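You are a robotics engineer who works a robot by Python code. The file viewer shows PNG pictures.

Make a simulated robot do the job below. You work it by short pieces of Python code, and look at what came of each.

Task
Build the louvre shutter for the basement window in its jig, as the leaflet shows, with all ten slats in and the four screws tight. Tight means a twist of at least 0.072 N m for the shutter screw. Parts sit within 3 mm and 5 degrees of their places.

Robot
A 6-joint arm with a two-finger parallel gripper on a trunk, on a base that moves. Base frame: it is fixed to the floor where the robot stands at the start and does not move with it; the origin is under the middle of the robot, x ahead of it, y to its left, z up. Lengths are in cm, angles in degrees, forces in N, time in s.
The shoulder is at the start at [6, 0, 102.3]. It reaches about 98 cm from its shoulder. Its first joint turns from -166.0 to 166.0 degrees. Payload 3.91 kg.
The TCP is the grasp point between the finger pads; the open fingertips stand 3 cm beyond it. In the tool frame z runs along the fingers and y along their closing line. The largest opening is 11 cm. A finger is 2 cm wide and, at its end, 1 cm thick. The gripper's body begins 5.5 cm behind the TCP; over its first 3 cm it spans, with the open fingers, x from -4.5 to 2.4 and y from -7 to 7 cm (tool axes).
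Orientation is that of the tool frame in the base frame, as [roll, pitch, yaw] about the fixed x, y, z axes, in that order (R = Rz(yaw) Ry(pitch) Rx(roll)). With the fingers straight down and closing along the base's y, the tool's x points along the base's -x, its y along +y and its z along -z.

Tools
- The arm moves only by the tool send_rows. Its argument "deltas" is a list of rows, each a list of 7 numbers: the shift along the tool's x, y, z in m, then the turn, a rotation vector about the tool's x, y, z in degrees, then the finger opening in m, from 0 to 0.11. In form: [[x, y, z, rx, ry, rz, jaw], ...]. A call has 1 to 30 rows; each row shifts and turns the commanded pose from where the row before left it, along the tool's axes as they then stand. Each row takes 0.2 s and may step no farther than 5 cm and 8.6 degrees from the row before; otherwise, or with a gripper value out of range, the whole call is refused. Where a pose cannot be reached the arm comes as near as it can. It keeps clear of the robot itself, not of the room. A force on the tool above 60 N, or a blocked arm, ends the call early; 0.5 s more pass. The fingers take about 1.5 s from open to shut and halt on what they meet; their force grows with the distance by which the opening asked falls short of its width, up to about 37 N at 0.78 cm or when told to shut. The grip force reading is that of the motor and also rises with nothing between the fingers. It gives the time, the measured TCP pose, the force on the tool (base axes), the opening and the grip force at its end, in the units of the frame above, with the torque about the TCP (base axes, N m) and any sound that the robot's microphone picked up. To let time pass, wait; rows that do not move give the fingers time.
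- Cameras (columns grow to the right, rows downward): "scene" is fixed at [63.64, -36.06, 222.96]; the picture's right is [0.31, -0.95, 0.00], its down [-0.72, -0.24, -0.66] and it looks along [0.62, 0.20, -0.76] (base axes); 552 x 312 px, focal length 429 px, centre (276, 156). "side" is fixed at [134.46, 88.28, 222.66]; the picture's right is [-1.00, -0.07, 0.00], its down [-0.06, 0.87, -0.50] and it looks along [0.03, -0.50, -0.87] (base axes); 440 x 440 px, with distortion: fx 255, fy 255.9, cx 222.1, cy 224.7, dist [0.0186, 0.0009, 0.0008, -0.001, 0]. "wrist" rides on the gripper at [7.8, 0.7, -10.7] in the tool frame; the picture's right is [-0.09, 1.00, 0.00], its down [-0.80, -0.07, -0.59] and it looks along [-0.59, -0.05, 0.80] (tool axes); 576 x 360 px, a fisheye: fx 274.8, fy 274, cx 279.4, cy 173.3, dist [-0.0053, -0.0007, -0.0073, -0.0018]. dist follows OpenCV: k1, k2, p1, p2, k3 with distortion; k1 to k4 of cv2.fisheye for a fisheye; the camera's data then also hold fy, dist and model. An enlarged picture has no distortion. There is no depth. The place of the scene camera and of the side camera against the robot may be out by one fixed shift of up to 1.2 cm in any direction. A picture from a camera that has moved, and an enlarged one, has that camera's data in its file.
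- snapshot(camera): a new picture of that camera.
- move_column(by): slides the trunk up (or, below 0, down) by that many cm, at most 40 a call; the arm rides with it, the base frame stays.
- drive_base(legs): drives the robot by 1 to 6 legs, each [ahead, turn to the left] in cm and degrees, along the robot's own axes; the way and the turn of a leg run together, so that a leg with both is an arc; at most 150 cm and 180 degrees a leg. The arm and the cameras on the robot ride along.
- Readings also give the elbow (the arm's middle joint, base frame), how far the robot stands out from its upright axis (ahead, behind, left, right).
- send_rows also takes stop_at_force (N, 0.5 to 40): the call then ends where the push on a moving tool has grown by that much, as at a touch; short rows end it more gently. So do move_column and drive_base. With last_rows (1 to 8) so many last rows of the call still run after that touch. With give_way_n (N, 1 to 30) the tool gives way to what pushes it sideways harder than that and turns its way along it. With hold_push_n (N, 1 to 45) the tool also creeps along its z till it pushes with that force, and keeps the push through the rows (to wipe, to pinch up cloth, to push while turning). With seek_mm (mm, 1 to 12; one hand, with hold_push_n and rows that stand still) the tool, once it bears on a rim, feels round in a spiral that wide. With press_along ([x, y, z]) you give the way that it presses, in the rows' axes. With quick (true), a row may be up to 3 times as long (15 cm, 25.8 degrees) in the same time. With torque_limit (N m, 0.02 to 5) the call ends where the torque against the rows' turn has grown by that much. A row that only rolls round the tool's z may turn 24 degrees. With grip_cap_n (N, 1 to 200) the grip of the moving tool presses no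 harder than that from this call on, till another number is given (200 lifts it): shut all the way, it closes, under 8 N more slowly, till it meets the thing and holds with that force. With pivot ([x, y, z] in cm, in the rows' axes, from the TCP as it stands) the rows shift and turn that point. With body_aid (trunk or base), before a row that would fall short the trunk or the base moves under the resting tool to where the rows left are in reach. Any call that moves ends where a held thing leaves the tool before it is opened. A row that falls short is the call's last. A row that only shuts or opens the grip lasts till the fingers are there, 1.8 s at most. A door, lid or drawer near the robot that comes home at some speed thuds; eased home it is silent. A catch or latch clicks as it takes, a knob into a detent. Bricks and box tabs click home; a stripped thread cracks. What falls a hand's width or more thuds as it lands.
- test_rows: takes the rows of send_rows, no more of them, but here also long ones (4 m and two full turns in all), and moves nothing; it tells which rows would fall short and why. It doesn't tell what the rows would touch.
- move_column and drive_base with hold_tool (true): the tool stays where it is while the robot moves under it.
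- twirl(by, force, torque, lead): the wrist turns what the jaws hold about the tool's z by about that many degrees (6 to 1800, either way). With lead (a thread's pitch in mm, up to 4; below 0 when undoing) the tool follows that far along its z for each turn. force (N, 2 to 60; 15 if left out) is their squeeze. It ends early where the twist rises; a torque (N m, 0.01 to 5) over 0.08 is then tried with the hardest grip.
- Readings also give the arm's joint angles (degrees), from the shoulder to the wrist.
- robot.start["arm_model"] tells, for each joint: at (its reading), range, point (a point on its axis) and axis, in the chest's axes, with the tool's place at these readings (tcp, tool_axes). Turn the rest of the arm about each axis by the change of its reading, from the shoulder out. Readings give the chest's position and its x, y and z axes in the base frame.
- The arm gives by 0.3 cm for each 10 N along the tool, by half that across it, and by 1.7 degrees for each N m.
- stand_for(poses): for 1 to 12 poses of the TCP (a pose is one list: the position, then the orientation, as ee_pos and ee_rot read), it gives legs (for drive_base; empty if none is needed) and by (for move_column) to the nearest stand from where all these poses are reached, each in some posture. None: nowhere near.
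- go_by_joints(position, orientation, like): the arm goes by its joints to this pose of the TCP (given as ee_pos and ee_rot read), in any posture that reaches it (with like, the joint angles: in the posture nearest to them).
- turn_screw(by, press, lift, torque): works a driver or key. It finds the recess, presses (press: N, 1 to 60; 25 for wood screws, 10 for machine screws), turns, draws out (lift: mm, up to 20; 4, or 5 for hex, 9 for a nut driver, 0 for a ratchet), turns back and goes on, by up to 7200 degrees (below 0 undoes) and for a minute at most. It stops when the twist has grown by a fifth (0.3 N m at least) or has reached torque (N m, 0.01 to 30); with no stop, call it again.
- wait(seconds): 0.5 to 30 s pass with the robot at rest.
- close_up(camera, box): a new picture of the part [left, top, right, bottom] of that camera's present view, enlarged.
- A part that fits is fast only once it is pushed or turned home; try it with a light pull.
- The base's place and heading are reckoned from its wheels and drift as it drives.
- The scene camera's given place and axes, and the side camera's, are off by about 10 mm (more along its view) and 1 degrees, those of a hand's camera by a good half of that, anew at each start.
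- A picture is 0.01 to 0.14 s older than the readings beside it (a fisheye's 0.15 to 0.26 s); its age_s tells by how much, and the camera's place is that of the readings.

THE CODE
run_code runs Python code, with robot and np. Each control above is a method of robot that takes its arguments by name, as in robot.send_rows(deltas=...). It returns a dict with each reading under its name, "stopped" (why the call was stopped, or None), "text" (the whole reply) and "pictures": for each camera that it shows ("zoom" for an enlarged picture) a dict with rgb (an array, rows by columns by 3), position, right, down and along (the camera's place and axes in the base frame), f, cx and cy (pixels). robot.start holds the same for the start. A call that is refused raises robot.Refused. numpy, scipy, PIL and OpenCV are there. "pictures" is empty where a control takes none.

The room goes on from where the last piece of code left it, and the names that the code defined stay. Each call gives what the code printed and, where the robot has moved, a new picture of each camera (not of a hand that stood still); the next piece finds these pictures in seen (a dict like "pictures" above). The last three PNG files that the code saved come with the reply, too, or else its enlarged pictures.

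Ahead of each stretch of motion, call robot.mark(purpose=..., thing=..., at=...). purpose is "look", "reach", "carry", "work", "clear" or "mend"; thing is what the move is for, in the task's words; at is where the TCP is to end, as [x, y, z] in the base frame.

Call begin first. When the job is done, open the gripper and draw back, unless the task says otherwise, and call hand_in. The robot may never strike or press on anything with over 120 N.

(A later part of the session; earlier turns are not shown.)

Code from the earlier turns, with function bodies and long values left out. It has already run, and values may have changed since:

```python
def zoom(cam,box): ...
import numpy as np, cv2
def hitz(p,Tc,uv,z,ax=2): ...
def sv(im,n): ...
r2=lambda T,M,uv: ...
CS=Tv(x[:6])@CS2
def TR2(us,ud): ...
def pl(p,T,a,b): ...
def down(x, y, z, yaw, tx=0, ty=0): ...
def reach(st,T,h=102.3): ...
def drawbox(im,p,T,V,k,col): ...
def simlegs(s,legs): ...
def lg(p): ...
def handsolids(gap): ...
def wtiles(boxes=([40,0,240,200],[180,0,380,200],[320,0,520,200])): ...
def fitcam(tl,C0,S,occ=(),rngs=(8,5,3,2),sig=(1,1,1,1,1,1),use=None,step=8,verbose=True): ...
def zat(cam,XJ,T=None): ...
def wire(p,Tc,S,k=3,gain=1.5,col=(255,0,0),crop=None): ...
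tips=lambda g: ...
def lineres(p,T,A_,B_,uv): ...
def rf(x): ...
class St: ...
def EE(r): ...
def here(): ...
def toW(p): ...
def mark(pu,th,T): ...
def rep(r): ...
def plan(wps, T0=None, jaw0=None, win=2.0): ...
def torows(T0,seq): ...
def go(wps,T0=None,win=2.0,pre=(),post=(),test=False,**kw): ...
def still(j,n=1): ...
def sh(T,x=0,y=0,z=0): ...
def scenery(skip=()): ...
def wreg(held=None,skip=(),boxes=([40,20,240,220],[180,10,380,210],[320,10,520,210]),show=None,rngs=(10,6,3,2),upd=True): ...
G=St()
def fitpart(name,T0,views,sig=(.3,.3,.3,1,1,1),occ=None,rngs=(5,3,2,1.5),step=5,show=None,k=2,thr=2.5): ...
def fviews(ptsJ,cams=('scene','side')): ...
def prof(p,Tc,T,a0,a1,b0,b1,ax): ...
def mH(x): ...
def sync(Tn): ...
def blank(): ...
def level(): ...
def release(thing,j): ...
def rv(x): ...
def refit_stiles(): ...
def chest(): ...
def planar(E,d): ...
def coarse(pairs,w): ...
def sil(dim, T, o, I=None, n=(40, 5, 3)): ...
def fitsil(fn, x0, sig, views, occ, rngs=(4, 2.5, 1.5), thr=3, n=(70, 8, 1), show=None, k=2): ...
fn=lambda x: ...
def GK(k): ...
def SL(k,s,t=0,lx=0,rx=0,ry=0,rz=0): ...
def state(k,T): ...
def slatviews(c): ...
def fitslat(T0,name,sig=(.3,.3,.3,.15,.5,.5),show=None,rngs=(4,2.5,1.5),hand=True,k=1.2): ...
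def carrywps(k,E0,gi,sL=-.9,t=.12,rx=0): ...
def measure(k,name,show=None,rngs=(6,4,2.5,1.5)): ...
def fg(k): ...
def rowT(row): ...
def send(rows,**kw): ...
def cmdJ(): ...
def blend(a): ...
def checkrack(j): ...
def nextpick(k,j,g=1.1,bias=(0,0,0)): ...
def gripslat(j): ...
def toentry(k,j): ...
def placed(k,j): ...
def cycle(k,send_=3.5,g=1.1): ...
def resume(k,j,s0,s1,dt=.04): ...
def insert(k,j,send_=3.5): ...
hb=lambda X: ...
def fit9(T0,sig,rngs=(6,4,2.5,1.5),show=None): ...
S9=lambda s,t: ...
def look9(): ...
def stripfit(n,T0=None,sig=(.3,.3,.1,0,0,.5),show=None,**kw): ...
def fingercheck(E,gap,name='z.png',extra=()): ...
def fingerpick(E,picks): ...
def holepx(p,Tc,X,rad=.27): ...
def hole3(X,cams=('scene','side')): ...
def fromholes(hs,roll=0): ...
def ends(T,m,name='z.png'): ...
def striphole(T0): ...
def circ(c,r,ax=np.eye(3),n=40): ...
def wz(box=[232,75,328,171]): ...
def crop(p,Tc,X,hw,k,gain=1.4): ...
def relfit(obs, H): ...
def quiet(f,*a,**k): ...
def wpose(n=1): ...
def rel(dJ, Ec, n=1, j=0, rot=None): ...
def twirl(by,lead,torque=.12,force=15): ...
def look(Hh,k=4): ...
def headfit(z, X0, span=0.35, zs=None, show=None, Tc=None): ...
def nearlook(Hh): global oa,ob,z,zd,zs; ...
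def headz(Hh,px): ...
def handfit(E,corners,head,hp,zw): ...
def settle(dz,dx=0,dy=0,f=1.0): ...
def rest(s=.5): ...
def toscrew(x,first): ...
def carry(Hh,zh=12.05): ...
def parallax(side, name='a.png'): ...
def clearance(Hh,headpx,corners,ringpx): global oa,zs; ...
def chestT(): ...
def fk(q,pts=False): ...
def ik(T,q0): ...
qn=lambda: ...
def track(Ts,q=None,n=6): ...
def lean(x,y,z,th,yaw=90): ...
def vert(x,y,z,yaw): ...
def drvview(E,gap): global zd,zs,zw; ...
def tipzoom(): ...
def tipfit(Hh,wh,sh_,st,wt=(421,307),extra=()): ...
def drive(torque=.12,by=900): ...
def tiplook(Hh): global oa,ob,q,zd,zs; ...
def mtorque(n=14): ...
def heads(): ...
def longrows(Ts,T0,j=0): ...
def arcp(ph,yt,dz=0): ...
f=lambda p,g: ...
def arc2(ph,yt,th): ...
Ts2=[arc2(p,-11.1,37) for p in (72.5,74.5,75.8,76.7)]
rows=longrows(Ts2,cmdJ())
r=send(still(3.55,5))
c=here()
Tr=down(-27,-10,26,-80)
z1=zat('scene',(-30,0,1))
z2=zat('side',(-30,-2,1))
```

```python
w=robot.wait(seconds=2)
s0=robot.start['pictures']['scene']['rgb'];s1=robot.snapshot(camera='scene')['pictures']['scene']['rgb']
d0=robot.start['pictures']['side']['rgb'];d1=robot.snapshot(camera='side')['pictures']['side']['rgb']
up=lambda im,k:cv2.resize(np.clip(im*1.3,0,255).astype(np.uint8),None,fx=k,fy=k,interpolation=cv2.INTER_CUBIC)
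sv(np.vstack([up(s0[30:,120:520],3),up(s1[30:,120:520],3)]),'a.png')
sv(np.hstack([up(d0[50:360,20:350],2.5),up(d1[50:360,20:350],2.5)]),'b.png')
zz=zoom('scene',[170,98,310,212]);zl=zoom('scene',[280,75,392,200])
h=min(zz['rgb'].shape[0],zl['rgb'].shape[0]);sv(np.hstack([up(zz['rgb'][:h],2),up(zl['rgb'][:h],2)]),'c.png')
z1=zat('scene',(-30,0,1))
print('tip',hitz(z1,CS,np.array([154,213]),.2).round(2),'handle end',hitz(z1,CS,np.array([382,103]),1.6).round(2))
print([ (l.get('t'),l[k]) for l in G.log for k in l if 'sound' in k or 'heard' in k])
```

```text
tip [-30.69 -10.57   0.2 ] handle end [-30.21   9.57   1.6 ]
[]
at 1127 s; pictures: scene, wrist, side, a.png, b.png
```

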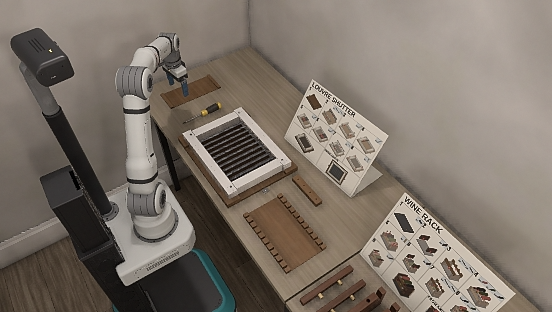

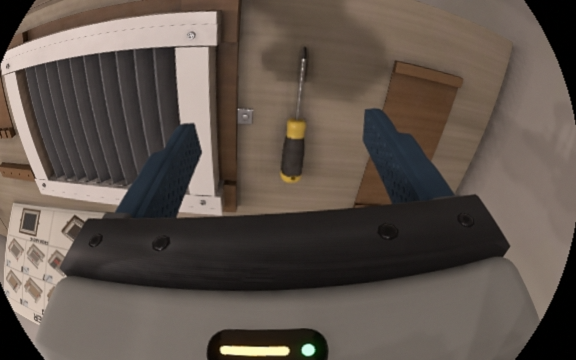

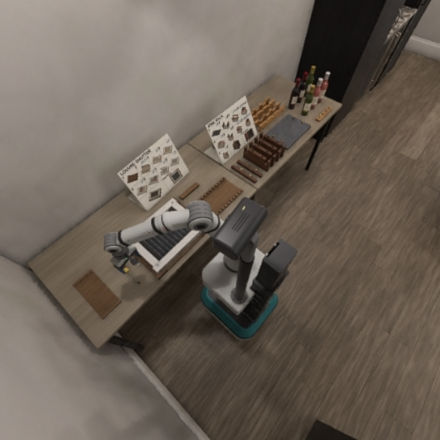

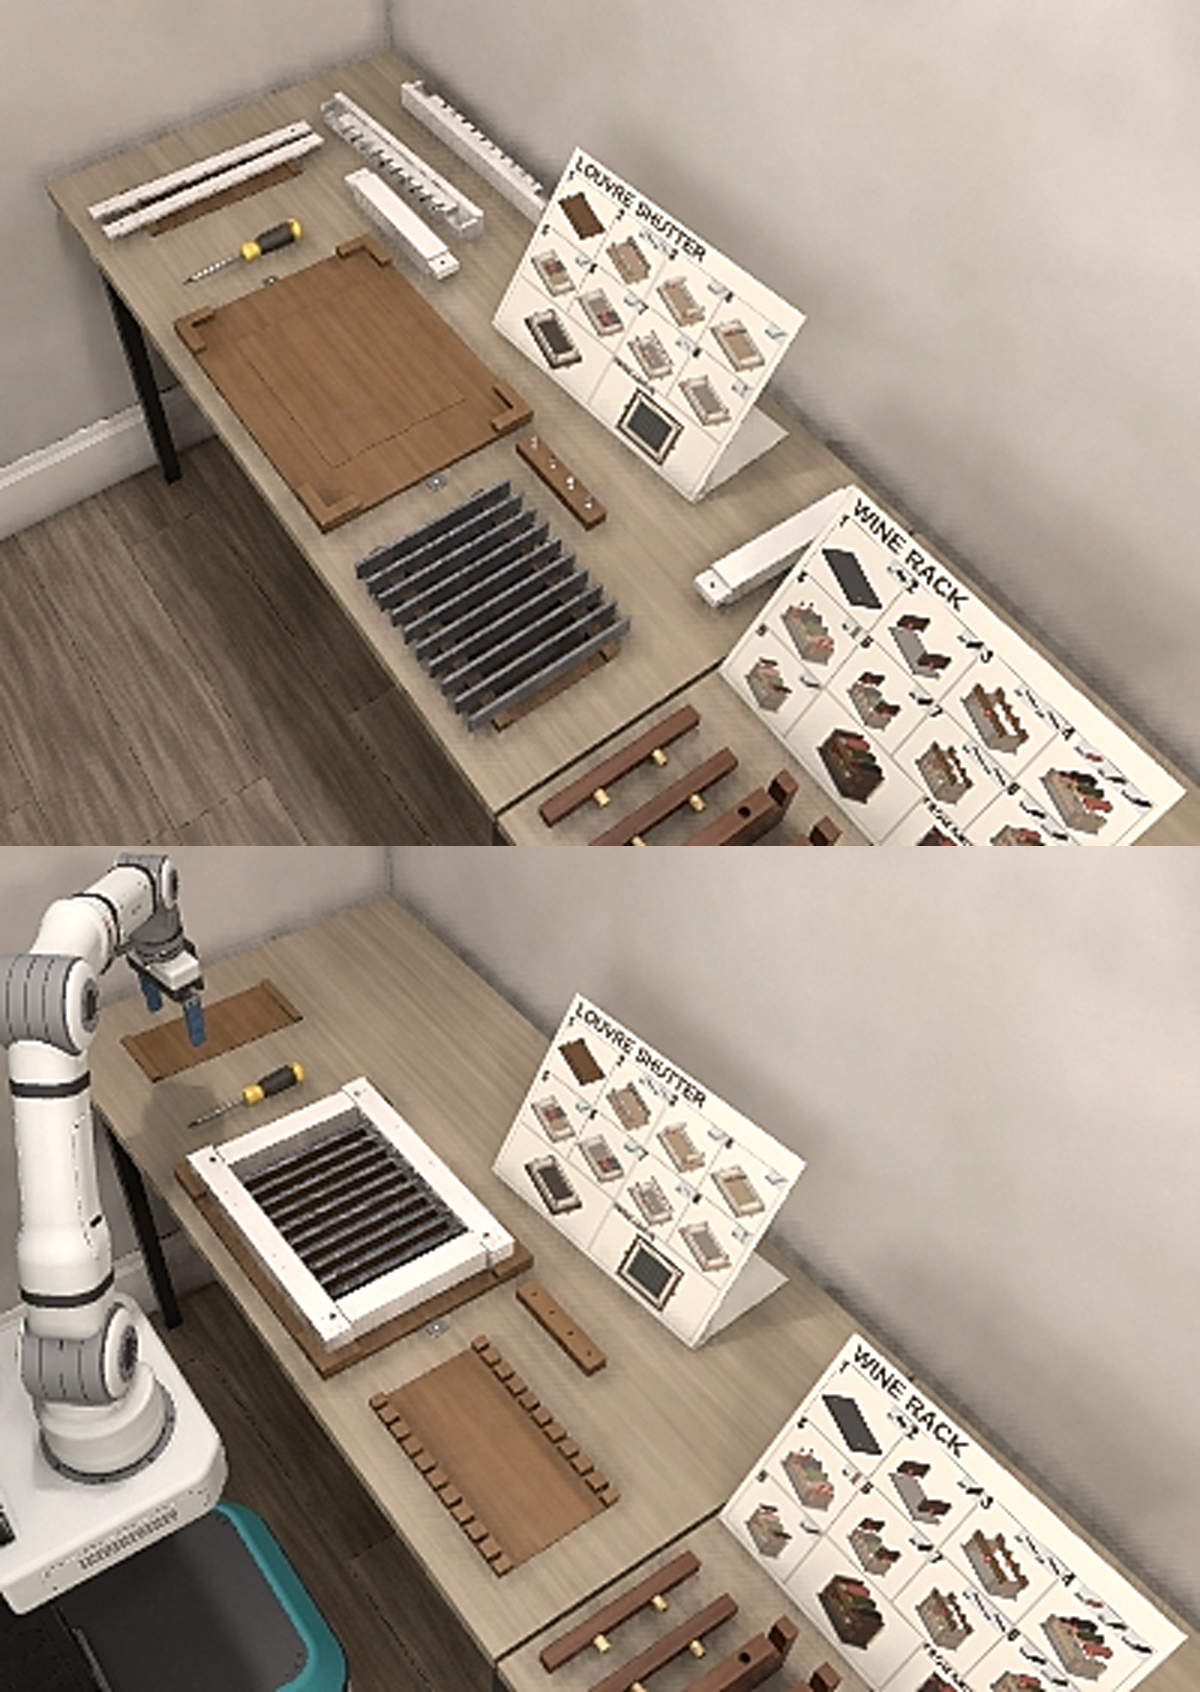

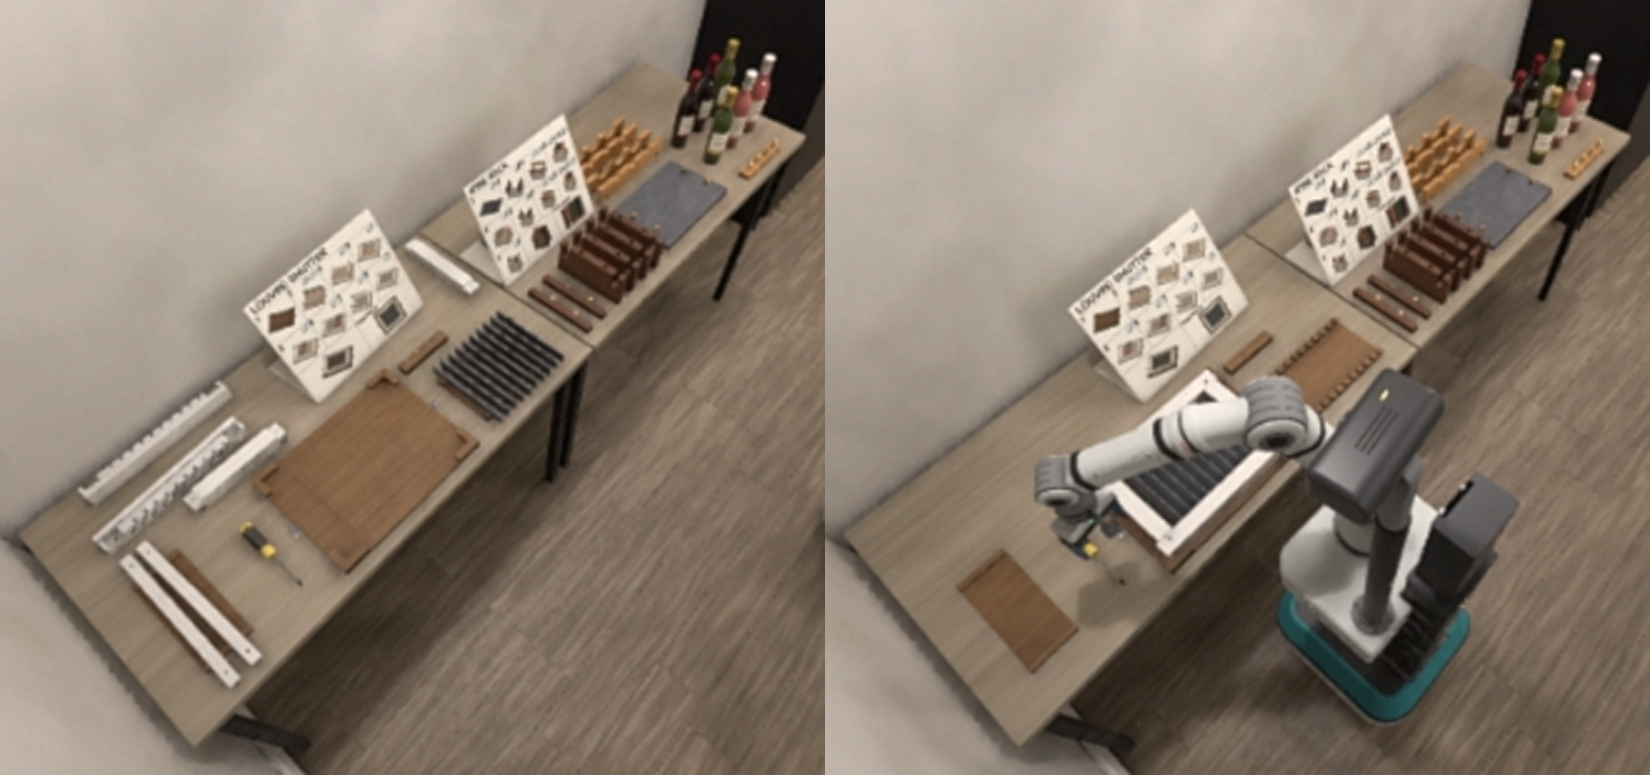

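Request:
hand_in()

```text
Handed in.
```

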